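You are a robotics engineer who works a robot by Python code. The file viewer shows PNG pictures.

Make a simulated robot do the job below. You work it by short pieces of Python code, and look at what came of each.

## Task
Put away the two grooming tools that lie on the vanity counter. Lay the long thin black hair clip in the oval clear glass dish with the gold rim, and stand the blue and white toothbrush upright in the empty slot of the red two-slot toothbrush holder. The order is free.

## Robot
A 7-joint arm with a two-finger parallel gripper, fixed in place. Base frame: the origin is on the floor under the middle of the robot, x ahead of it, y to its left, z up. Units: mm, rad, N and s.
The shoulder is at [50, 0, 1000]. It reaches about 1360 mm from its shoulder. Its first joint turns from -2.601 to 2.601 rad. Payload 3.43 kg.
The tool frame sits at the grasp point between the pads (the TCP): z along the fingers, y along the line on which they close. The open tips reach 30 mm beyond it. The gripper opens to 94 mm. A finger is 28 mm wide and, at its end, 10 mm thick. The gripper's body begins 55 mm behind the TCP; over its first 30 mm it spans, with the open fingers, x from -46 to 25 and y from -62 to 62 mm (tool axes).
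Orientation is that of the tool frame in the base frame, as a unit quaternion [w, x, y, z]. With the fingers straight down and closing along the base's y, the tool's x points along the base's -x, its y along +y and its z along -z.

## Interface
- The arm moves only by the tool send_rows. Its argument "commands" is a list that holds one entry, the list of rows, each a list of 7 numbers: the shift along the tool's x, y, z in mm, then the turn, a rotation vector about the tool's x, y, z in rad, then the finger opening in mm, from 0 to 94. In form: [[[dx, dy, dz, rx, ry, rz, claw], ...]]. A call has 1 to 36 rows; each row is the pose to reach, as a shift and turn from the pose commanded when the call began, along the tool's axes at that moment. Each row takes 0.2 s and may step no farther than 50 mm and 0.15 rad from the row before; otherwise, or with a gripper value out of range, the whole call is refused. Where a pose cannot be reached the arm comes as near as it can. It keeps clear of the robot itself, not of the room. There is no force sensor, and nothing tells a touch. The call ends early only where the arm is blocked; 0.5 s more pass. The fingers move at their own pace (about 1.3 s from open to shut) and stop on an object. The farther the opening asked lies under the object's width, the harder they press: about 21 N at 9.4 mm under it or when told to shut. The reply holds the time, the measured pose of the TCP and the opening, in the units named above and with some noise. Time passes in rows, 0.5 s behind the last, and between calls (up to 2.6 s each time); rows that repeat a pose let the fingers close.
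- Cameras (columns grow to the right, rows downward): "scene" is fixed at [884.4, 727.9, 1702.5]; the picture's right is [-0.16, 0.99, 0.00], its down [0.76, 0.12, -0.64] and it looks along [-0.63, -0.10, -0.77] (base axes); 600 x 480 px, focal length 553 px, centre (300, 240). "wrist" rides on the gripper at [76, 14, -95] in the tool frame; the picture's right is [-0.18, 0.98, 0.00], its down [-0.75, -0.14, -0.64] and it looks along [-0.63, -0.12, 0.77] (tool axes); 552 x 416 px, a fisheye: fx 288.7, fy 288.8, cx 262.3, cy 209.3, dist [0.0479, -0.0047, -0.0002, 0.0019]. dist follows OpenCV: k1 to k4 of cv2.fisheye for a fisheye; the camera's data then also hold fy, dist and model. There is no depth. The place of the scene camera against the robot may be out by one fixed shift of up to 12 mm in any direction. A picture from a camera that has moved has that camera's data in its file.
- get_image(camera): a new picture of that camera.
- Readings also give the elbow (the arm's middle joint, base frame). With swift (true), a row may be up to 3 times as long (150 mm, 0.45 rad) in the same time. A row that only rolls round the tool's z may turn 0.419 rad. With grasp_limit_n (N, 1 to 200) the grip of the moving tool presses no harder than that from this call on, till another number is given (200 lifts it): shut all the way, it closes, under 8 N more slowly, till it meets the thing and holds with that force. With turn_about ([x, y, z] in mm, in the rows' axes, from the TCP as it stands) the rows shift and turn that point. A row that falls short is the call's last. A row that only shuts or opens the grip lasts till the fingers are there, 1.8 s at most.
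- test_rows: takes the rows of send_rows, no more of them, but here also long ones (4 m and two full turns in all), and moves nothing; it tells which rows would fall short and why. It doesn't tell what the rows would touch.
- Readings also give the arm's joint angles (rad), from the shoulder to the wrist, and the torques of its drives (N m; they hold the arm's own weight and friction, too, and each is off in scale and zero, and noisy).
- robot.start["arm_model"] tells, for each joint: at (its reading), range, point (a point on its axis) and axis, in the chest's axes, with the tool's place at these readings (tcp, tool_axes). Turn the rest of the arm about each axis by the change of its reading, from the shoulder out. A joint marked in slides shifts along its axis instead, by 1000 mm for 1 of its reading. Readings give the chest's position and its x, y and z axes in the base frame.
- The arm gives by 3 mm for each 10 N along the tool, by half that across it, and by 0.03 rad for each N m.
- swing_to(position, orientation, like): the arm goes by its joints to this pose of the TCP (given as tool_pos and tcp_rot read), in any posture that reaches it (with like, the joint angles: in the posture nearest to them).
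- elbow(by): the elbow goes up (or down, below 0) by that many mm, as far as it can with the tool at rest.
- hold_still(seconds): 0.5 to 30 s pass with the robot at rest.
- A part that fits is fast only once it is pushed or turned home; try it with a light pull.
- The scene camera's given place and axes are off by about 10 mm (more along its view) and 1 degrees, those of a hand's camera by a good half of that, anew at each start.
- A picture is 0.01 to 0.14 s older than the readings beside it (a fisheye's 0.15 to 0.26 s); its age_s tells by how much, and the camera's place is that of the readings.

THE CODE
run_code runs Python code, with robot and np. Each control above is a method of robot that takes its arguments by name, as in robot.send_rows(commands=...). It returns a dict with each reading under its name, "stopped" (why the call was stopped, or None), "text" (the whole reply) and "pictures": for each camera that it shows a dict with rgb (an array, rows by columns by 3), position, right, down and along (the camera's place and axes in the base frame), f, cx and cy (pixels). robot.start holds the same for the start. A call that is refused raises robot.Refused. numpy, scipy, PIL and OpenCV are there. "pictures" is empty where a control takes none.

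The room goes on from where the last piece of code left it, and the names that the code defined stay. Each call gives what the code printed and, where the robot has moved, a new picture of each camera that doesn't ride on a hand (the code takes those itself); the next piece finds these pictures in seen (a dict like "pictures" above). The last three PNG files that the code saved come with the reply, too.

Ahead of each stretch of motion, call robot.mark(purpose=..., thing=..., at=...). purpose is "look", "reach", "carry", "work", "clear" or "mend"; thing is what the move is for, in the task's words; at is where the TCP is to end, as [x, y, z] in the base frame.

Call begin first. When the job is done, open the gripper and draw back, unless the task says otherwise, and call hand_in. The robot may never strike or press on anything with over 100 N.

Request:
begin()

```text
The code runs in /workdir/runs/start0.
clock: 0.0
tool_pos: [807.4, 569.5, 1063.1]
tcp_rot: [-0.001, 0.0, 1.0, 0.0]
gripper_width: 94.1
joint angles: [-0.646, 1.841, 0.213, 0.269, 0.0, -1.841, 0.644]
joint torques: [-0.5, 34.27, 10.05, 6.96, 0.34, 0.28, 0.55]
elbow: [731.0, 510.6, 1235.9]
chest position: [-0.4, 0.1, 1000.1]
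chest axes: [[1.0, 0.0, 0.0], [0.0, 1.0, 0.0], [0.0, 0.0, 1.0]]
at 0 s; pictures: scene
```

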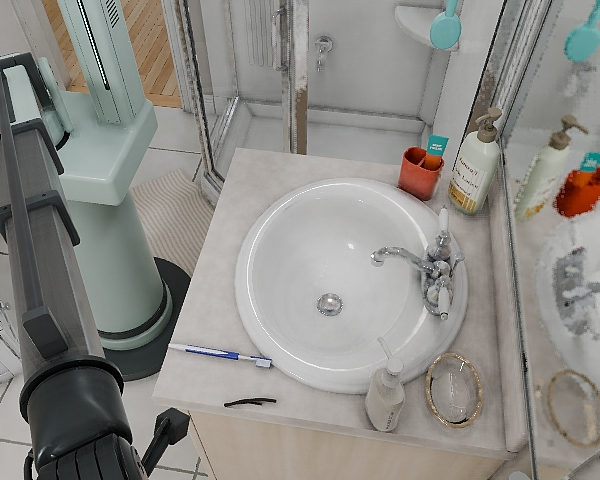

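```python
import json
from PIL import Image
s=robot.start
for k,v in s.items():
    if k!='pictures': print(k, v)
for c,p in s['pictures'].items():
    print(c,{k:v for k,v in p.items() if k!='rgb'})
r=robot.get_image(camera='wrist')
print(r['text'])
for c,p in r['pictures'].items():
    print(c,{k:v for k,v in p.items() if k!='rgb'})
Image.fromarray(r['pictures']['wrist']['rgb']).resize((1104,832),Image.LANCZOS).save('w0.png')
Image.fromarray(s['pictures']['scene']['rgb']).resize((1500,1200),Image.LANCZOS).save('s0.png')
```

```text
stopped None
text clock: 0.0
tool_pos: [807.4, 569.5, 1063.1]
tcp_rot: [-0.001, 0.0, 1.0, 0.0]
gripper_width: 94.1
joint angles: [-0.646, 1.841, 0.213, 0.269, 0.0, -1.841, 0.644]
joint torques: [-0.5, 34.27, 10.05, 6.96, 0.34, 0.28, 0.55]
elbow: [731.0, 510.6, 1235.9]
chest position: [-0.4, 0.1, 1000.1]
chest axes: [[1.0, 0.0, 0.0], [0.0, 1.0, 0.0], [0.0, 0.0, 1.0]]
clock 0.0
tool_pos [807.4, 569.5, 1063.1]
tcp_rot [-0.001, 0.0, 1.0, 0.0]
gripper_width 94.1
joint angles [-0.646, 1.841, 0.213, 0.269, 0.0, -1.841, 0.644]
joint torques [-0.5, 34.27, 10.05, 6.96, 0.34, 0.28, 0.55]
elbow [731.0, 510.6, 1235.9]
chest position [-0.4, 0.1, 1000.1]
chest axes [[1.0, 0.0, 0.0], [0.0, 1.0, 0.0], [0.0, 0.0, 1.0]]
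arm_model {'at': [-0.6449, 1.84132, 0.2138, 0.26948, 0.0, -1.84132, 0.6449], 'range': [[-2.56563, 2.56563], [0.66323, 2.40855], [0.0, 0.33161], [0.0, 0.33161], [-2.86234, 2.86234], [-2.00713, 2.00713], [-3.00197, 3.00197]], 'point': [[50.0, 0.0, -130.0], [50.0, 0.0, 0.0], [507.3, 344.0, 158.7], [730.1, 511.6, 236.0], [730.1, 511.6, 236.0], [807.1, 569.5, 262.7], [807.1, 569.5, 197.7]], 'axis': [[0.0, 0.0, -1.0], [0.6011, -0.7991, 0.0], [0.7701, 0.5793, 0.2672], [0.7701, 0.5793, 0.2672], [0.7701, 0.5793, 0.2672], [0.6011, -0.7992, 0.0001], [0.0001, 0.0, -1.0]], 'slides': [False, False, True, True, False, False, False], 'tcp': [807.1, 569.5, 62.7], 'tool_axes': [[-1.0, -0.0001, -0.0001], [-0.0001, 1.0, 0.0], [0.0001, 0.0, -1.0]]}
scene {'position': array([ 884.4,  727.9, 1702.5]), 'right': array([-0.1564,  0.9877,  0.    ]), 'down': array([ 0.763 ,  0.1208, -0.635 ]), 'along': array([-0.6272, -0.0993, -0.7725]), 'f': 552.7, 'cx': 300.0, 'cy': 240.0, 'age_s': 0.107}
wrist {'position': array([ 730.9,  584. , 1157.8]), 'right': array([ 1.845e-01,  9.828e-01, -9.000e-04]), 'down': array([ 0.7534, -0.1408,  0.6424]), 'along': array([ 0.6312, -0.1192, -0.7664]), 'f': 288.7, 'cx': 262.3, 'cy': 209.3, 'fy': 288.8, 'dist': array([ 0.0479, -0.0047, -0.0002,  0.0019]), 'model': 'fisheye', 'age_s': 0.215}
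taken
wrist {'position': array([ 730.9,  584. , 1157.8]), 'right': array([ 1.845e-01,  9.828e-01, -9.000e-04]), 'down': array([ 0.7534, -0.1408,  0.6424]), 'along': array([ 0.6312, -0.1192, -0.7664]), 'f': 288.7, 'cx': 262.3, 'cy': 209.3, 'fy': 288.8, 'dist': array([ 0.0479, -0.0047, -0.0002,  0.0019]), 'model': 'fisheye', 'age_s': 0.215}
at 0 s; pictures: w0.png, s0.png
```

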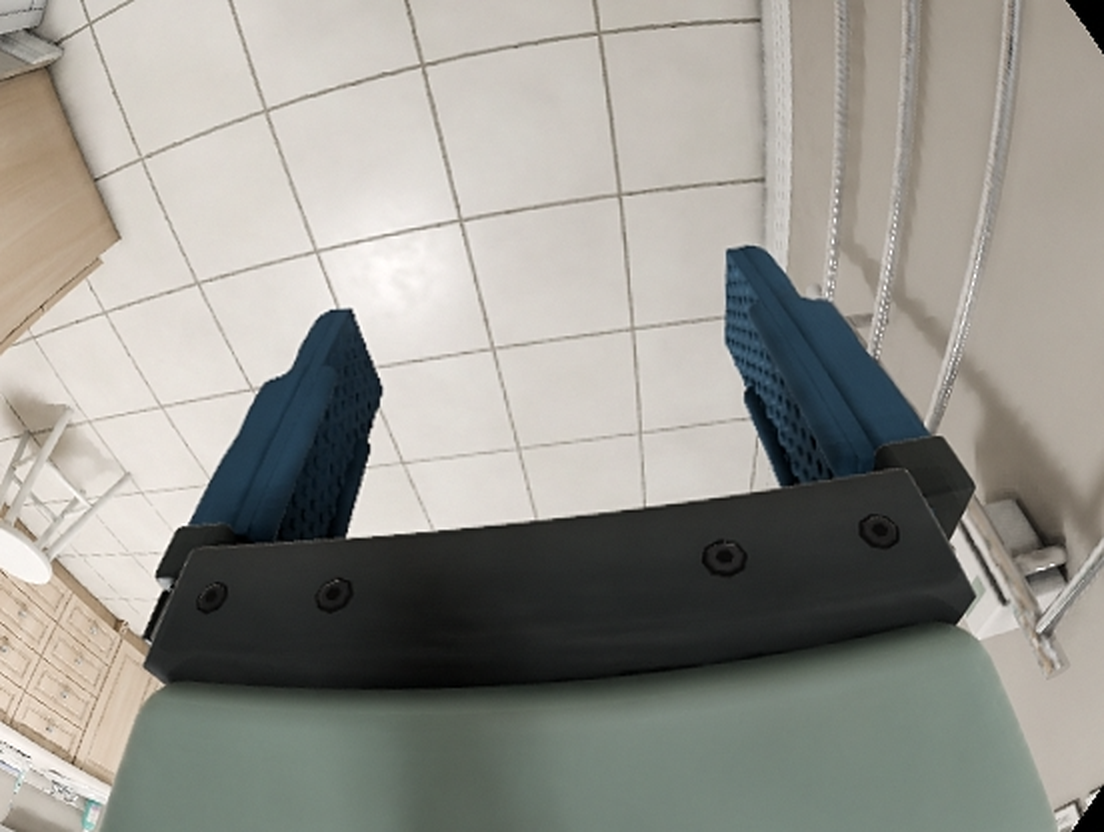

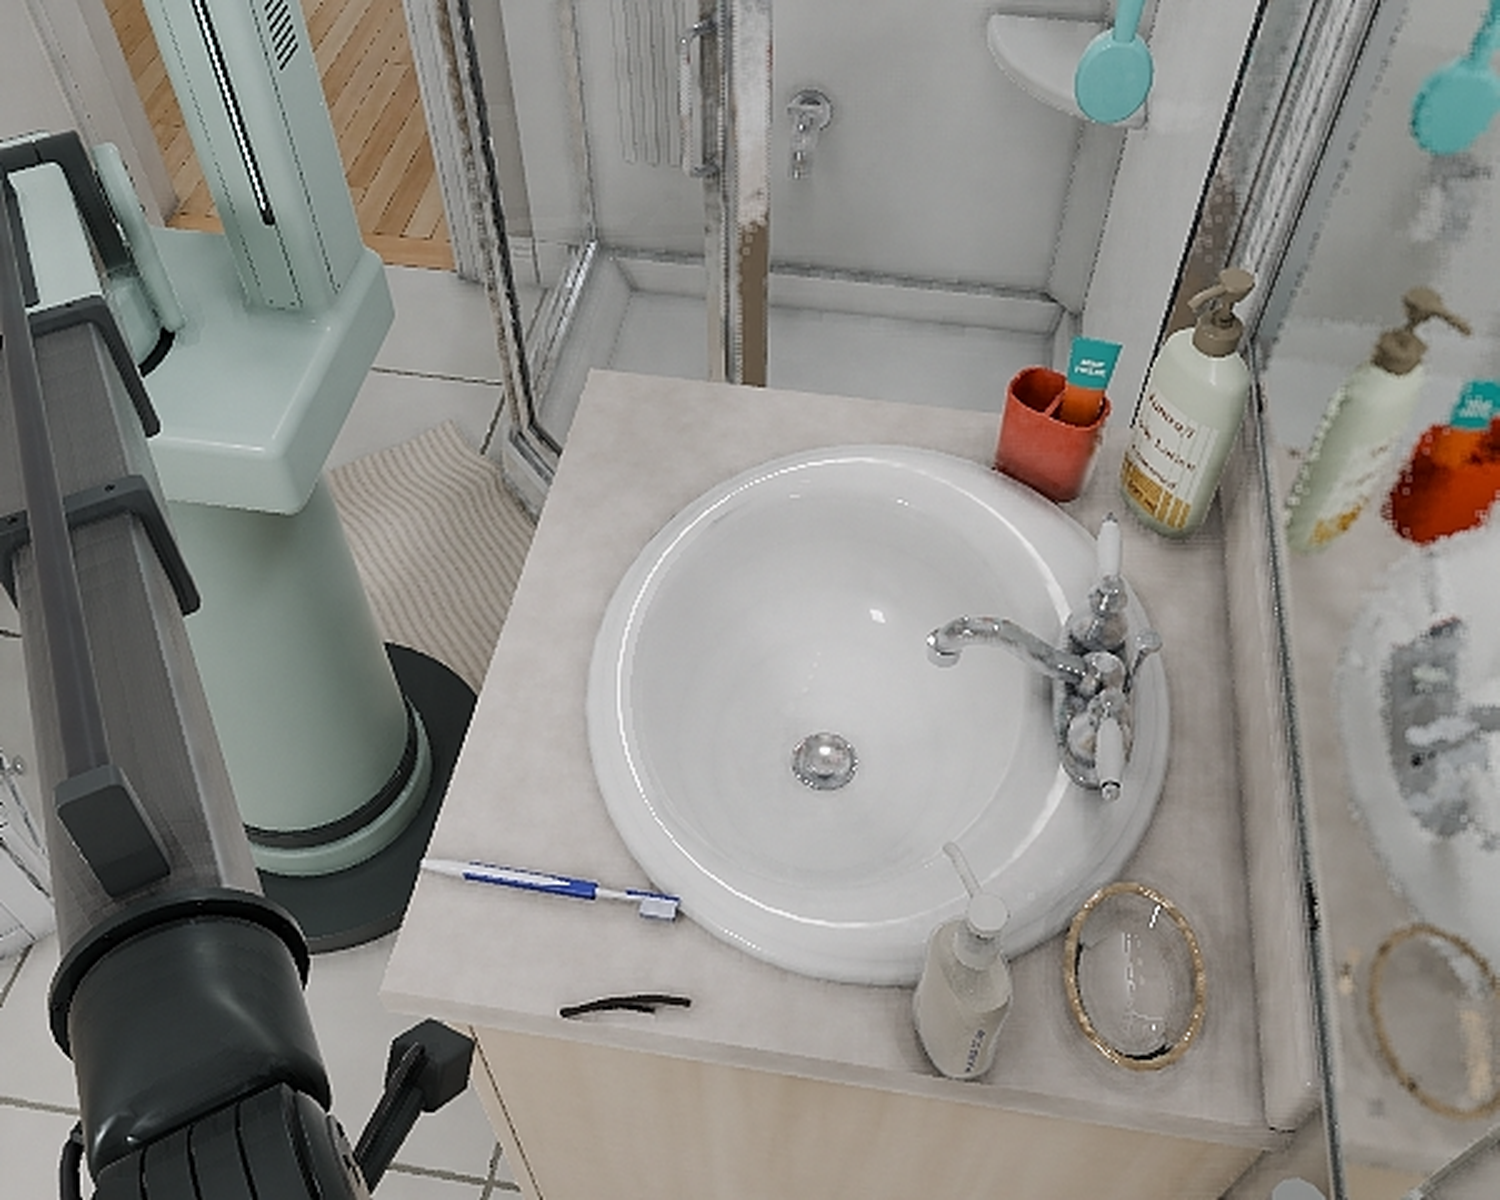

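```python
import cv2
from scipy.spatial.transform import Rotation as Rot
def ray(p,u,v):
    if p.get('model')=='fisheye':
        K=np.array([[p['f'],0,p['cx']],[0,p['fy'],p['cy']],[0,0,1.]])
        xy=cv2.fisheye.undistortPoints(np.array([[[u,v]]],float),K,np.array(p['dist'],float))[0,0]
    else: xy=[(u-p['cx'])/p['f'],(v-p['cy'])/p['f']]
    d=xy[0]*np.array(p['right'])+xy[1]*np.array(p['down'])+np.array(p['along'])
    return d/np.linalg.norm(d)
def bp(p,u,v,z):
    d=ray(p,u,v); o=np.array(p['position']); return o+d*(z-o[2])/d[2]
def proj(p,X):
    X=np.atleast_2d(X)-p['position']
    c=np.stack([X@p['right'],X@p['down'],X@p['along']],1)
    if p.get('model')=='fisheye':
        r=np.hypot(c[:,0],c[:,1]); th=np.arctan2(r,c[:,2]); k=p['dist']
        td=th*(1+k[0]*th**2+k[1]*th**4+k[2]*th**6+k[3]*th**8)
        return np.stack([p['cx']+p['f']*td*c[:,0]/r,p['cy']+p['fy']*td*c[:,1]/r],1)
    return np.stack([p['cx']+p['f']*c[:,0]/c[:,2],p['cy']+p['f']*c[:,1]/c[:,2]],1)
def crop(p,box,name,sc=8,grid=10):
    im=Image.fromarray(p['rgb']).crop(box); im=im.resize((im.width*sc,im.height*sc),Image.BICUBIC)
    from PIL import ImageDraw
    d=ImageDraw.Draw(im)
    if grid:
        for x in range((box[0]//grid+1)*grid,box[2],grid):
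            X=(x-box[0]+.5)*sc; d.line([X,0,X,8],fill='red'); d.text((X+2,8),str(x),fill='red')
        for y in range((box[1]//grid+1)*grid,box[3],grid):
            Y=(y-box[1]+.5)*sc; d.line([0,Y,8,Y],fill='red'); d.text((10,Y-4),str(y),fill='red')
    im.save(name); return im
S0=s['pictures']['scene']
pts={'tb_tail':(169,345),'tb_head':(271,363),'clipL':(224,405),'clipR':(276,400),'dish':(454,390),'holder_base':(415,193),'cFL':(154,396),'cFR':(236,148),'cBL':(508,452),'soap':(383,425),'drain':(330,304)}
for z in (800,850,900):
    print(z,{k:np.round(bp(S0,*v,z)[:2]).tolist() for k,v in pts.items()})
crop(S0,(150,325,300,425),'a.png')
crop(S0,(380,95,520,225),'b.png')
crop(S0,(350,325,530,460),'c.png',sc=7)
```

```text
800 {'tb_tail': [435.0, 414.0], 'tb_head': [441.0, 605.0], 'clipL': [530.0, 541.0], 'clipR': [507.0, 627.0], 'dish': [441.0, 927.0], 'holder_base': [-26.0, 848.0], 'cFL': [533.0, 419.0], 'cFR': [-112.0, 411.0], 'cBL': [535.0, 1011.0], 'soap': [522.0, 810.0], 'drain': [301.0, 694.0]}
850 {'tb_tail': [459.0, 432.0], 'tb_head': [465.0, 612.0], 'clipL': [550.0, 552.0], 'clipR': [528.0, 632.0], 'dish': [466.0, 916.0], 'holder_base': [25.0, 842.0], 'cFL': [553.0, 436.0], 'cFR': [-57.0, 429.0], 'cBL': [554.0, 995.0], 'soap': [542.0, 805.0], 'drain': [333.0, 696.0]}
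900 {'tb_tail': [484.0, 449.0], 'tb_head': [490.0, 619.0], 'clipL': [569.0, 562.0], 'clipR': [549.0, 638.0], 'dish': [491.0, 905.0], 'holder_base': [75.0, 835.0], 'cFL': [572.0, 453.0], 'cFR': [-1.0, 447.0], 'cBL': [574.0, 980.0], 'soap': [562.0, 801.0], 'drain': [365.0, 698.0]}
at 0 s; pictures: a.png, b.png, c.png
```

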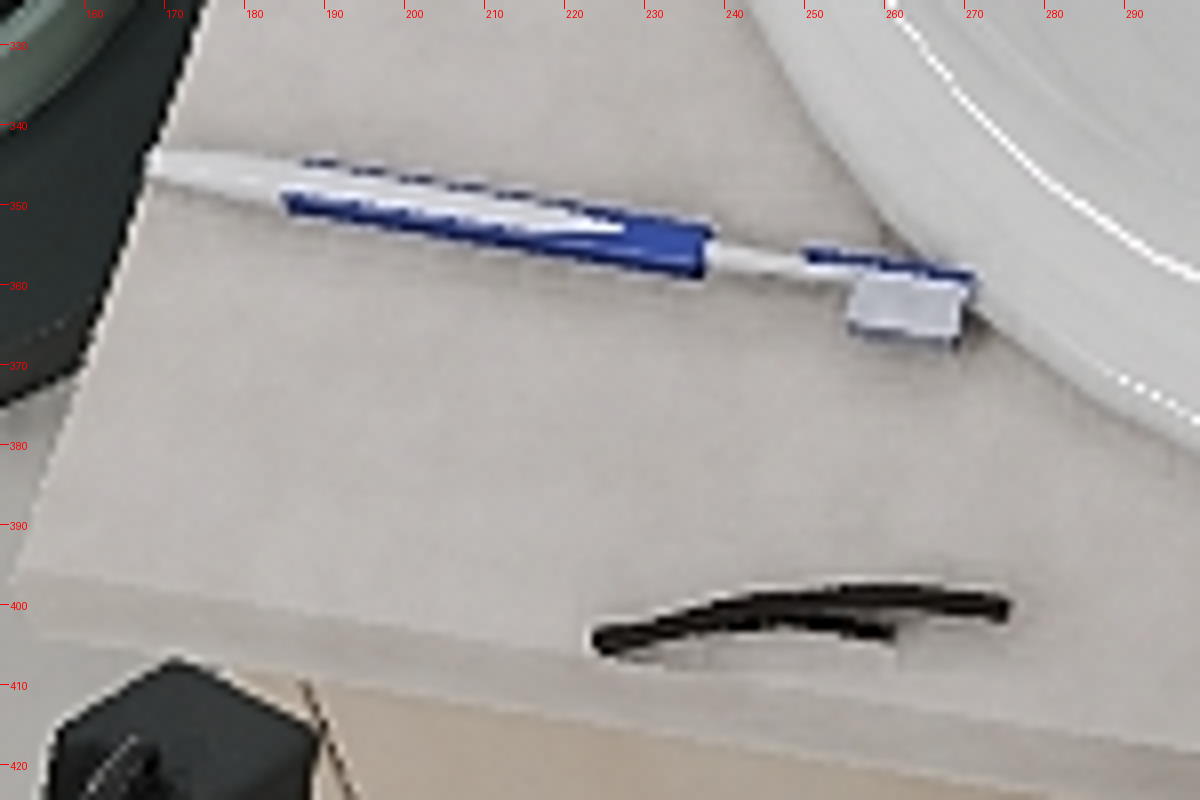

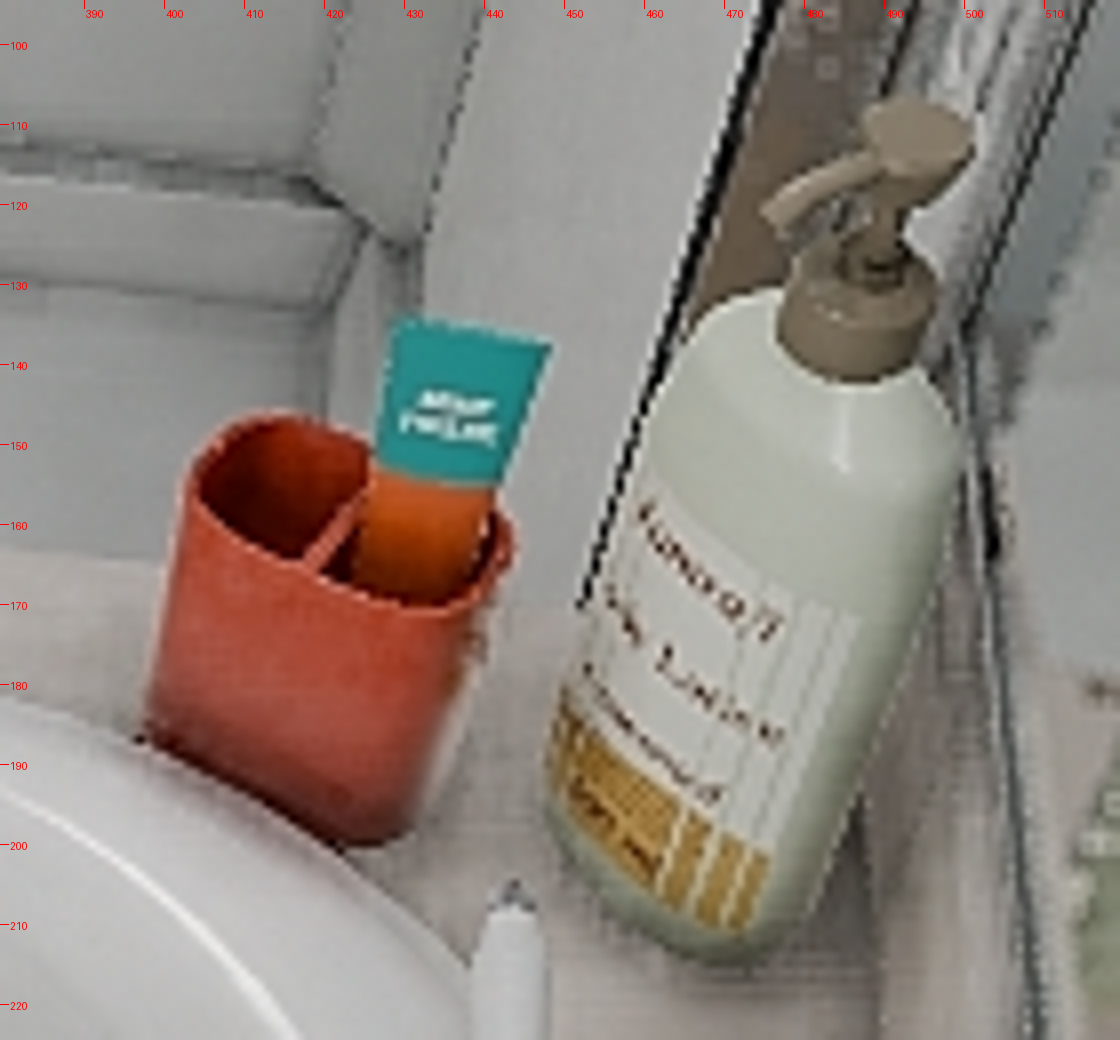

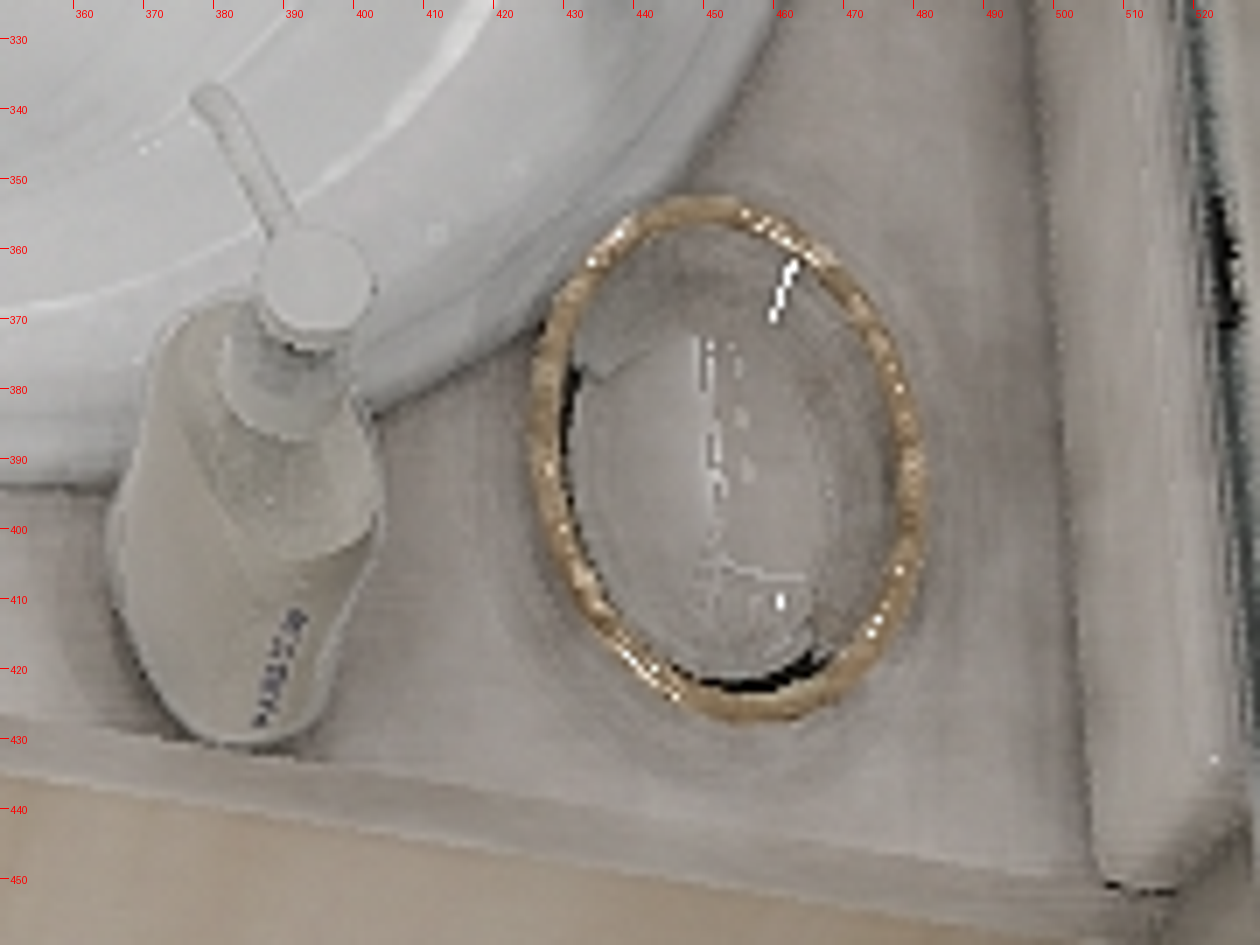

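```python
from scipy.spatial.transform import Slerp
from scipy.optimize import least_squares
def q2R(q): return Rot.from_quat([q[1],q[2],q[3],q[0]]).as_matrix()
def R2q(R):
    q=Rot.from_matrix(R).as_quat(); return [q[3],q[0],q[1],q[2]]
def Rdown(az,tilt=0):
    # tool x at azimuth az (deg), fingers down; tilt>0 turns the fingers toward tool +x
    a=np.radians(az); x=np.array([np.cos(a),np.sin(a),0]); z=np.array([0,0,-1.]); y=np.cross(z,x)
    return np.stack([x,y,z],1)@Rot.from_rotvec([0,np.radians(tilt),0]).as_matrix()
AM=s['arm_model']
def fk(q):
    R=np.eye(3); t=np.zeros(3); pts=[]
    for i in range(7):
        a=np.array(AM['axis'][i]); a=a/np.linalg.norm(a); p=np.array(AM['point'][i]); d=q[i]-AM['at'][i]
        pts.append(R@p+t+[0,0,1000])
        if AM['slides'][i]: Ri=np.eye(3); ti=a*d*1000
        else: Ri=Rot.from_rotvec(a*d).as_matrix(); ti=p-Ri@p
        t=R@ti+t; R=R@Ri
    return R@np.array(AM['tcp'])+t+[0,0,1000], R@np.array(AM['tool_axes']).T, pts
def ik(P,R,q0):
    def f(q):
        p,r,_=fk(q); return np.r_[(p-P)/100,Rot.from_matrix(r@R.T).as_rotvec(),0.01*((q[2]-q[3])-(q0[2]-q0[3]))]
    o=least_squares(f,q0); return o.x,o.cost
cmd={'P':np.array([807.1,569.5,1062.7]),'R':Rdown(180),'g':94.}
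def rows_from(poses):
    out=[]
    for P,R,g in poses:
        out.append([*map(float,cmd['R'].T@(P-cmd['P'])),*map(float,Rot.from_matrix(cmd['R'].T@R).as_rotvec()),float(g)])
    return out
def check(poses):
    pp,pr=cmd['P'],cmd['R']; ms=0;mr=0
    for P,R,g in poses:
        ms=max(ms,np.linalg.norm(P-pp)); mr=max(mr,Rot.from_matrix(pr.T@R).magnitude()); pp,pr=P,R
    return len(poses),round(ms,1),round(mr,3)
def ease(n,a=0.3):
    t=np.arange(1,n+1)/n; v=1/(1-a)
    return np.where(t<a,v*t*t/(2*a),np.where(t>1-a,1-v*(1-t)**2/(2*a),v*(t-a/2)))
def line(P,R,g,n,start=None,a=0.3):
    P0,R0,g0=start or (cmd['P'],cmd['R'],cmd['g']); P=np.array(P,float)
    rv=Rot.from_matrix(R0.T@R).as_rotvec()
    return [(P0+(P-P0)*t,R0@Rot.from_rotvec(rv*t).as_matrix(),g0+(g-g0)*t) for t in ease(n,a)]
last=s
def go(poses,**kw):
    global last
    r=robot.send_rows(commands=[rows_from(poses)],**kw); last=r
    if not r['stopped']: cmd['P'],cmd['R'],cmd['g']=poses[-1]
    print(r['text']); 
    print('err pos',np.round(np.array(r['tool_pos'])-cmd['P'],1),'rot',np.round(Rot.from_matrix(q2R(r['tcp_rot'])@cmd['R'].T).as_rotvec(),4),'stopped',r['stopped'])
    return r
def wrist(name=None,sc=2):
    p=robot.get_image(camera='wrist')['pictures']['wrist']
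    if name: Image.fromarray(p['rgb']).resize((552*sc,416*sc),Image.LANCZOS).save(name)
    return p
ps=line([541,590,1000],Rdown(105),44,13)
print(check(ps))
print(robot.test_rows(commands=[rows_from(ps)])['text'])
q0=np.array(s['joint angles'])
for P,R in [([541,590,1000],Rdown(105)),([541,590,880],Rdown(105)),([466,916,890],Rdown(180)),([466,916,1080],Rdown(180)),([462,545,880],Rdown(90)),([462,555,880],Rdown(90,-20))]:
    q,c=ik(np.array(P),R,q0); print(P,np.round(q,2),c)
```

```text
(13, np.float64(30.1), 0.144)
every row is in reach
[541, 590, 1000] [-0.88  1.83  0.12  0.17  0.   -1.83  2.19] 4.552018191200097e-23
[541, 590, 880] [-0.88  1.67  0.11  0.16  0.   -1.67  2.19] 1.1332530453760438e-20
[466, 916, 890] [-1.14  1.66  0.23  0.28  0.   -1.66  1.14] 3.054151568739979e-20
[466, 916, 1080] [-1.14  1.84  0.24  0.3   0.   -1.84  1.14] 4.400767201468591e-20
[462, 545, 880] [-0.92  1.69  0.07  0.12  0.   -1.69  2.49] 3.300545079823829e-30
[462, 555, 880] [-0.99  1.66  0.1   0.15 -0.2  -1.95  2.51] 1.7945125912948918e-28
at 0 s; pictures: scene
```

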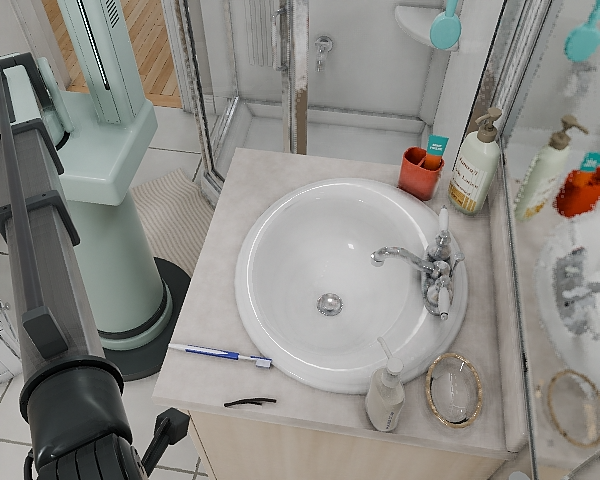

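```python
ims=[robot.get_image(camera='scene')['pictures']['scene']['rgb'].astype(float) for _ in range(8)]
SA=dict(S0); SA['rgb']=np.clip(np.mean(ims,0),0,255).astype(np.uint8)
robot.mark(purpose='reach',thing='long thin black hair clip',at=[541,590,1000])
r=go(ps)
W1=wrist('w1.png')
print({k:v for k,v in W1.items() if k!='rgb'})
```

```text
clock: 3.0
tool_pos: [540.6, 590.3, 1000.2]
tcp_rot: [0.0, 0.608, 0.794, -0.001]
gripper_width: 44.1
joint angles: [-0.878, 1.826, 0.12, 0.173, 0.0, -1.829, 2.185]
joint torques: [-1.1, 28.04, 10.64, 7.64, 0.56, -0.03, 0.5]
elbow: [477.5, 515.8, 1174.9]
joints allow a turn about the tool's z of: [0.698, -5.061]
chest position: [-0.4, 0.1, 1000.1]
chest axes: [[1.0, 0.0, 0.0], [0.0, 1.0, 0.0], [0.0, 0.0, 1.0]]
err pos [-0.4  0.3  0.2] rot [-0.0016  0.0012  0.002 ] stopped None
{'position': array([ 534.2,  667.9, 1094.1]), 'right': array([ 0.997 ,  0.0782, -0.0023]), 'down': array([ 0.0614, -0.7636,  0.6427]), 'along': array([ 0.0485, -0.6409, -0.766 ]), 'f': 288.7, 'cx': 262.3, 'cy': 209.3, 'fy': 288.8, 'dist': array([ 0.0479, -0.0047, -0.0002,  0.0019]), 'model': 'fisheye', 'age_s': 0.235}
at 3 s; pictures: scene, w1.png
```

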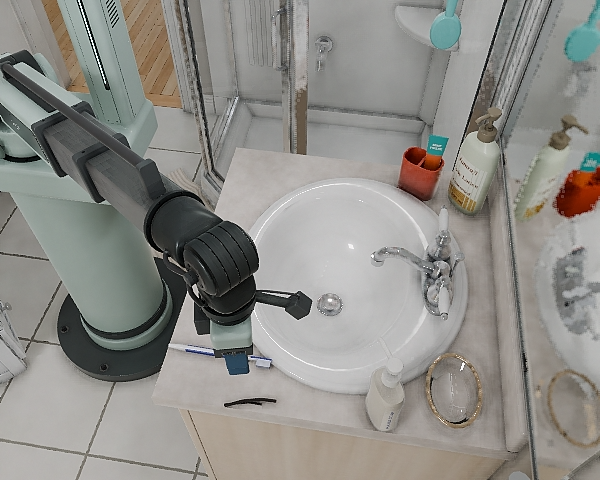

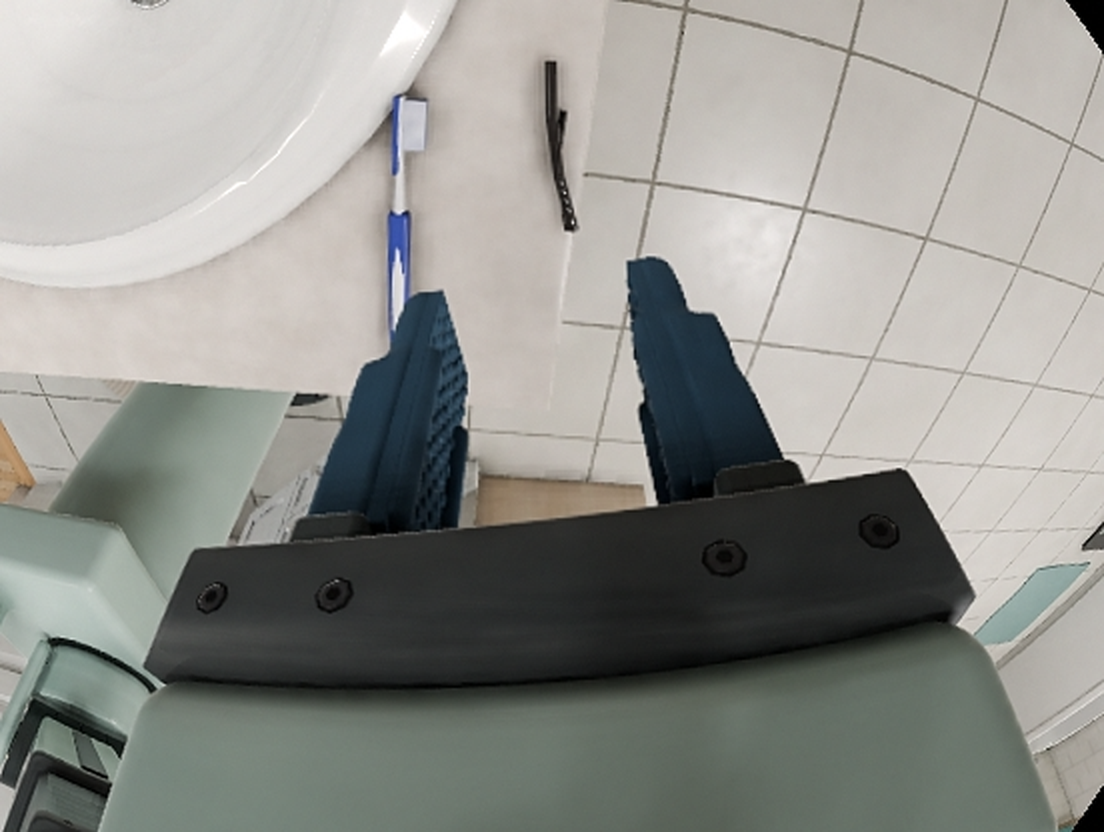

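```python
def wavg(n=6):
    L=[wrist() for _ in range(n)]
    p=dict(L[0]); p['rgb']=np.clip(np.mean([l['rgb'].astype(float) for l in L],0),0,255).astype(np.uint8)
    for k in ('position','right','down','along'): p[k]=np.mean([l[k] for l in L],0)
    return p
def savg(n=6):
    L=[robot.get_image(camera='scene')['pictures']['scene'] for _ in range(n)]
    p=dict(L[0]); p['rgb']=np.clip(np.mean([l['rgb'].astype(float) for l in L],0),0,255).astype(np.uint8); return p
W1=wavg(); S1=savg()
crop(W1,(180,20,310,140),'a.png',sc=9)
crop(SA,(160,330,290,420),'b.png',sc=9)
crop(S1,(180,270,320,390),'c.png',sc=8)
def tri(obs):
    A=np.zeros((3,3));b=np.zeros(3)
    for p,u,v in obs:
        d=ray(p,u,v);M=np.eye(3)-np.outer(d,d);A+=M;b+=M@p['position']
    X=np.linalg.solve(A,b)
    return np.round(X,1),[round(float(np.linalg.norm(np.cross(ray(p,u,v),X-p['position']))),1) for p,u,v in obs]
print(tri([(SA,223.5,404.5),(W1,285.5,115)]),tri([(SA,275.5,400.3),(W1,275,30.5)]),tri([(SA,261,403),(W1,281.5,55.5)]),tri([(SA,238,356),(W1,199.5,106)]),tri([(SA,330,304),(W1,74,-3)]))
```

```text
(array([557.3, 564.3, 857.5]), [12.7, 12.7]) (array([544. , 642.9, 886.8]), [7.1, 7.1]) (array([549.9, 622.6, 878.8]), [9.1, 9.1]) (array([481.4, 571.5, 871. ]), [15.0, 15.0]) (array([240.8, 690.4, 675.5]), [17.5, 17.5])
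at 3 s; pictures: a.png, b.png, c.png
```

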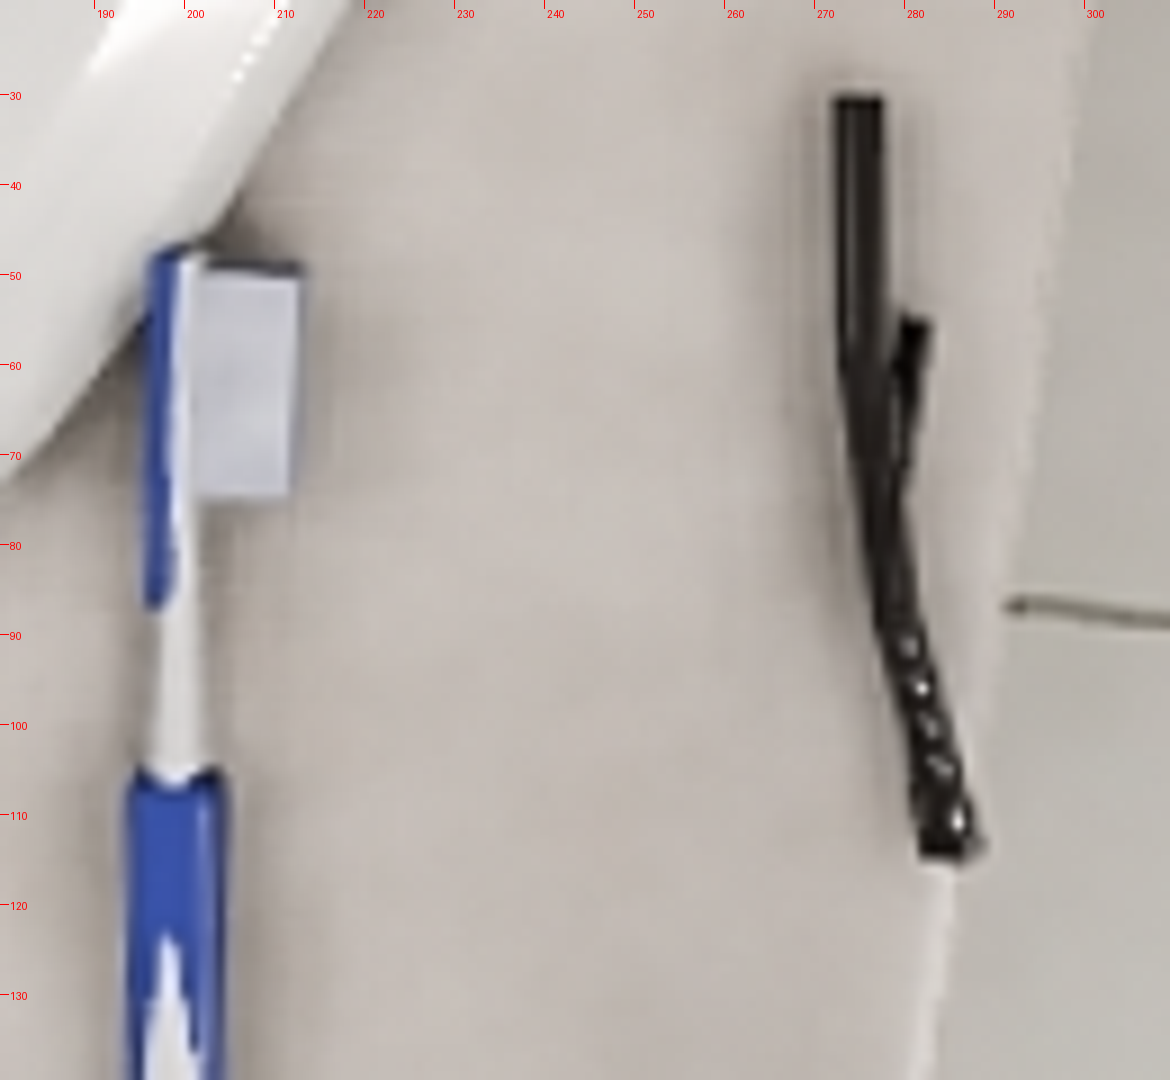

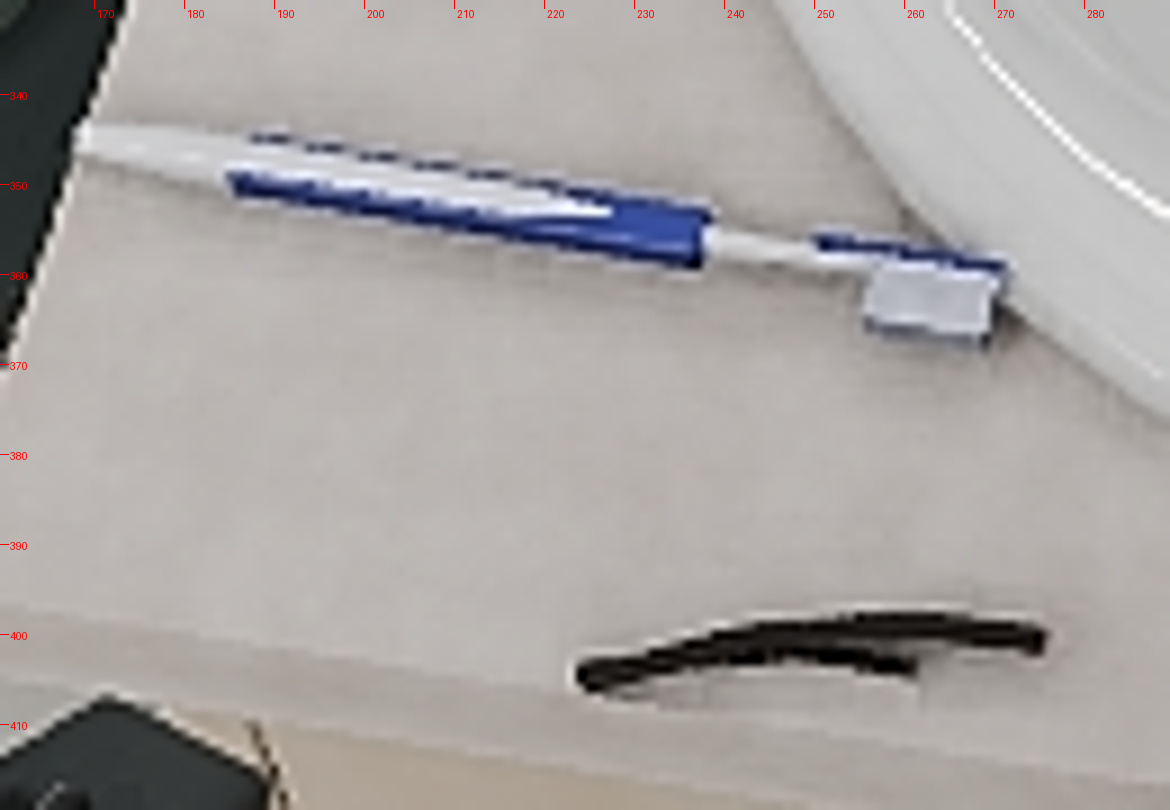

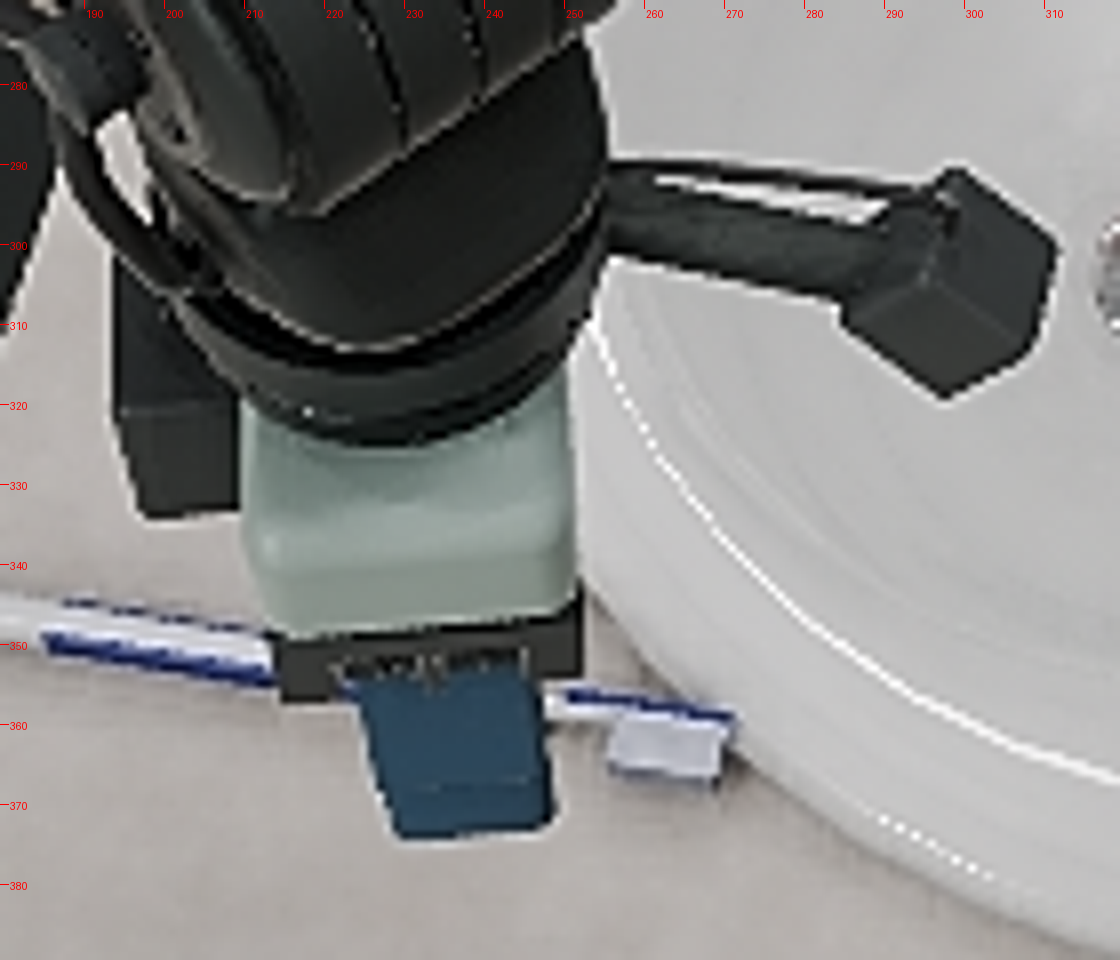

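```python
W0=s['pictures']['wrist']
def toolpts(r,pts): return np.array(r['tool_pos'])+np.array(pts)@q2R(r['tcp_rot']).T
for W,rr,g in((W0,s,47),(W1,r,22)):
    T=[[14,-g,30],[-14,-g,30],[14,g,30],[-14,g,30],[14,g+10,30],[14,-g-10,30]]
    print(np.round(proj(W,toolpts(rr,T)),1).tolist())
print(np.round(proj(S1,toolpts(r,[[14,32,30],[-14,32,30],[76,14,-95]])),1))
crop(W0,(130,140,220,230),'a.png',sc=10)
crop(W0,(340,110,430,200),'b.png',sc=10)
crop(W1,(180,115,370,225),'c.png',sc=7)
```

```text
[[167.1, 161.7], [185.2, 203.4], [353.5, 130.6], [353.8, 178.2], [373.2, 128.2], [150.2, 165.4]]
[[214.0, 153.3], [228.3, 197.7], [303.7, 138.3], [309.1, 185.7], [324.4, 135.4], [195.0, 157.0]]
[[253.8 389.3]
 [233.8 391.3]
 [296.1 328.6]]
at 3 s; pictures: a.png, b.png, c.png
```

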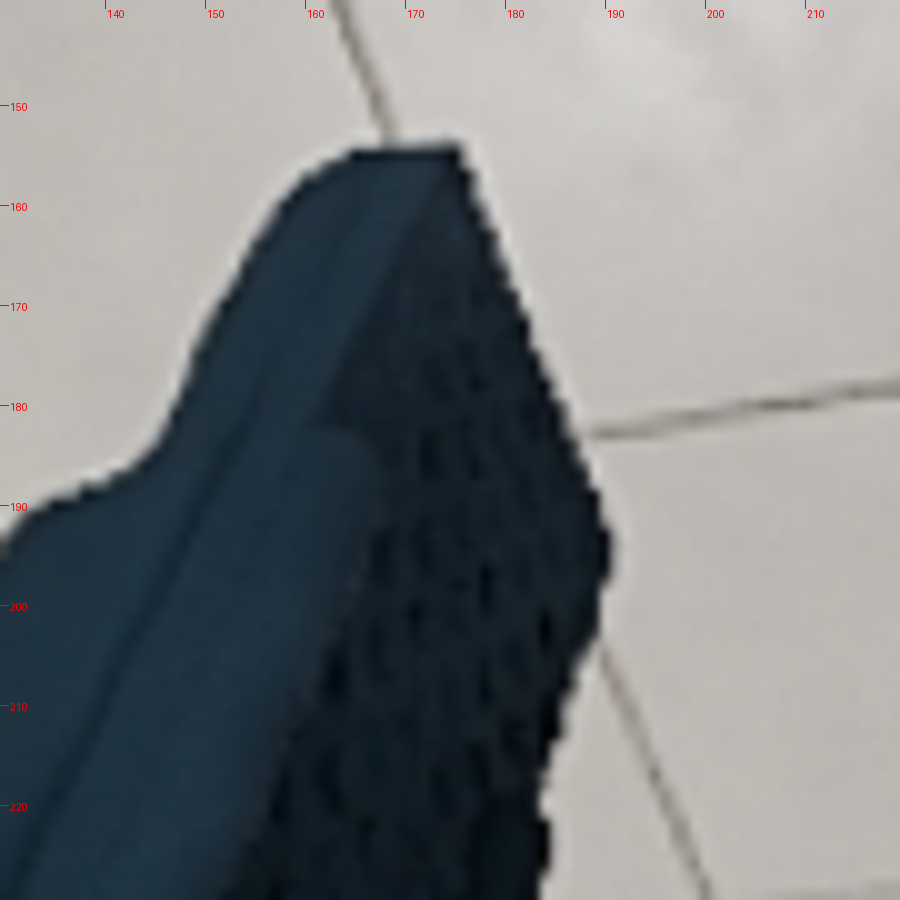

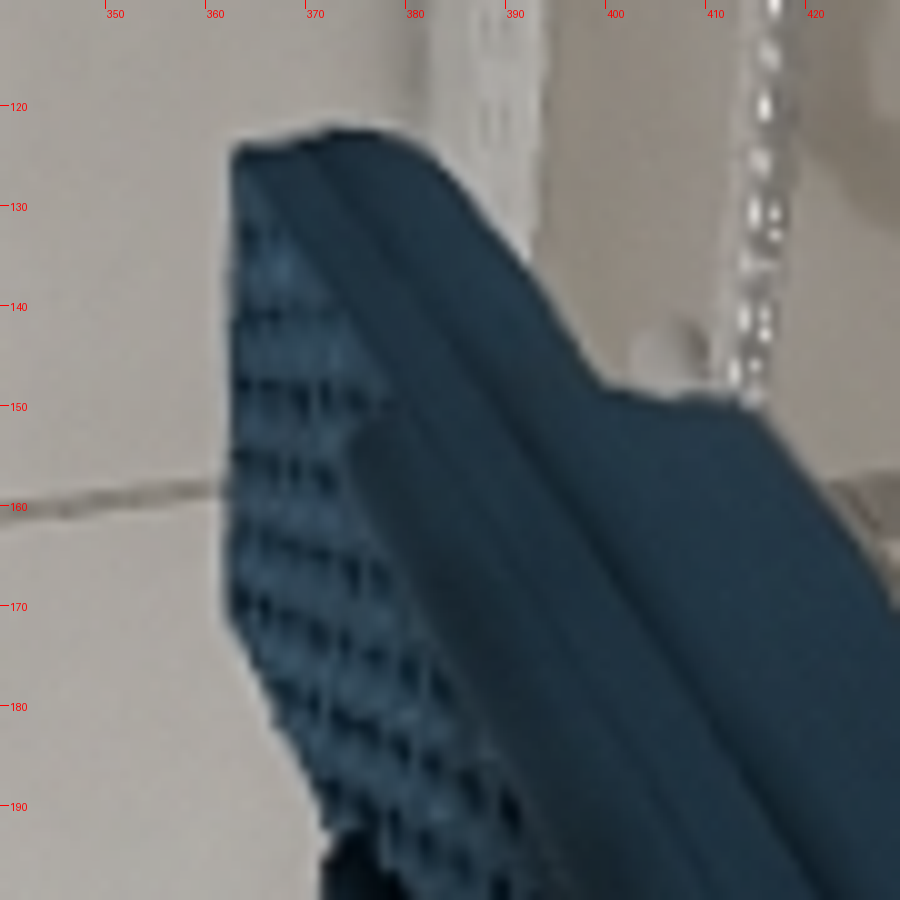

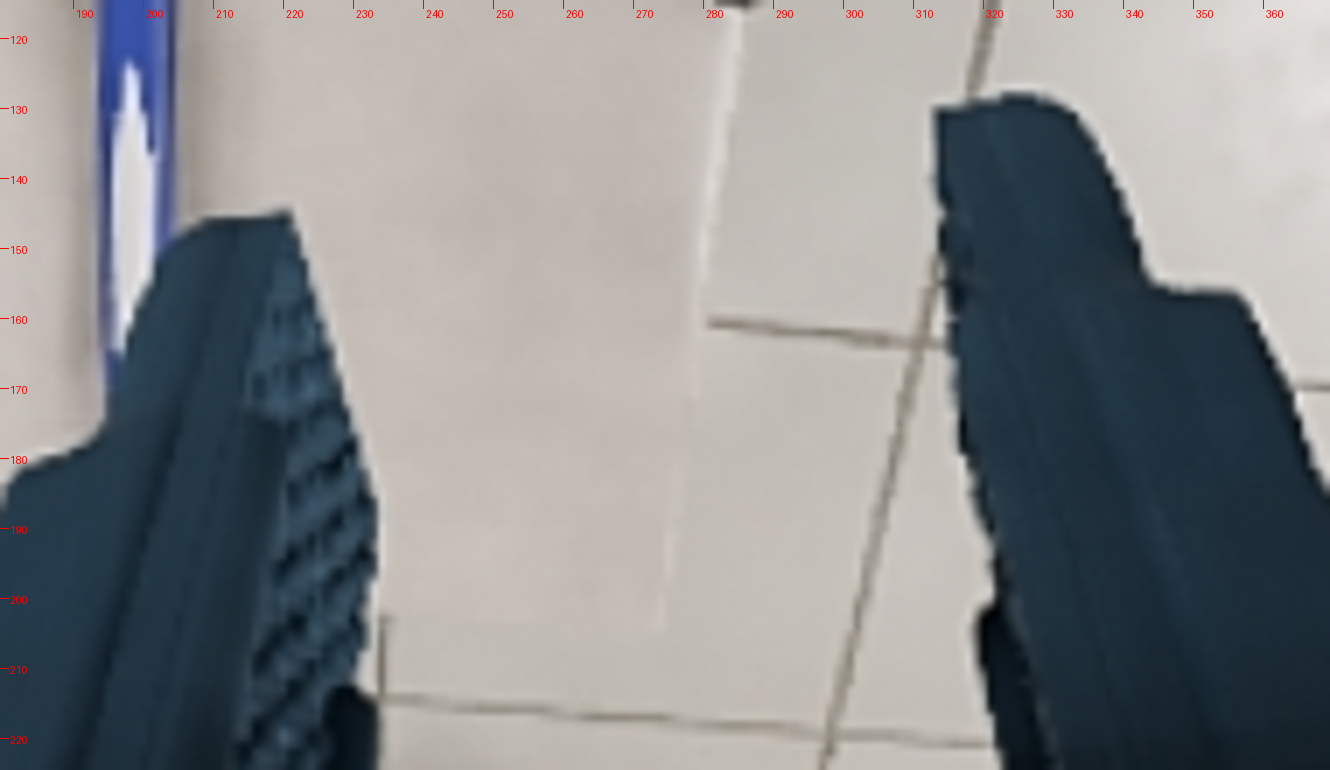

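```python
def ortho(p,x0,x1,y0,y1,z,res):
    xs=np.arange(x0,x1,res); ys=np.arange(y1,y0,-res)
    X,Y=np.meshgrid(xs,ys); P=np.stack([X.ravel(),Y.ravel(),np.full(X.size,z)],1)
    uv=proj(p,P).astype(np.float32).reshape(*X.shape,2)
    return cv2.remap(p['rgb'],uv[...,0],uv[...,1],cv2.INTER_CUBIC)
def osave(p,x0,x1,y0,y1,z,res,name,grid=100,marks=()):
    from PIL import ImageDraw
    im=Image.fromarray(ortho(p,x0,x1,y0,y1,z,res)); d=ImageDraw.Draw(im)
    for x in range(int(np.ceil(x0/grid)*grid),int(x1),grid):
        d.line([(x-x0)/res,0,(x-x0)/res,10],fill='red'); d.text(((x-x0)/res+2,10),str(x),fill='red')
        for y in range(int(np.ceil(y0/grid)*grid),int(y1),grid):
            X,Y=(x-x0)/res,(y1-y)/res; d.ellipse([X-1,Y-1,X+1,Y+1],fill='red')
    for y in range(int(np.ceil(y0/grid)*grid),int(y1),grid): d.text((2,(y1-y)/res-5),str(y),fill='red')
    for m in marks:
        m=np.array(m); d.line([((a-x0)/res,(y1-b)/res) for a,b in m[:,:2]],fill='lime')
    im.save(name)
osave(W0,400,2400,-700,1300,0,2,'a.png',200)
osave(W1,-400,1800,-1200,900,0,2,'b.png',200)
osave(S1,-1000,700,-600,600,0,1.5,'c.png',200)
```

```text
at 3 s; pictures: a.png, b.png, c.png
```

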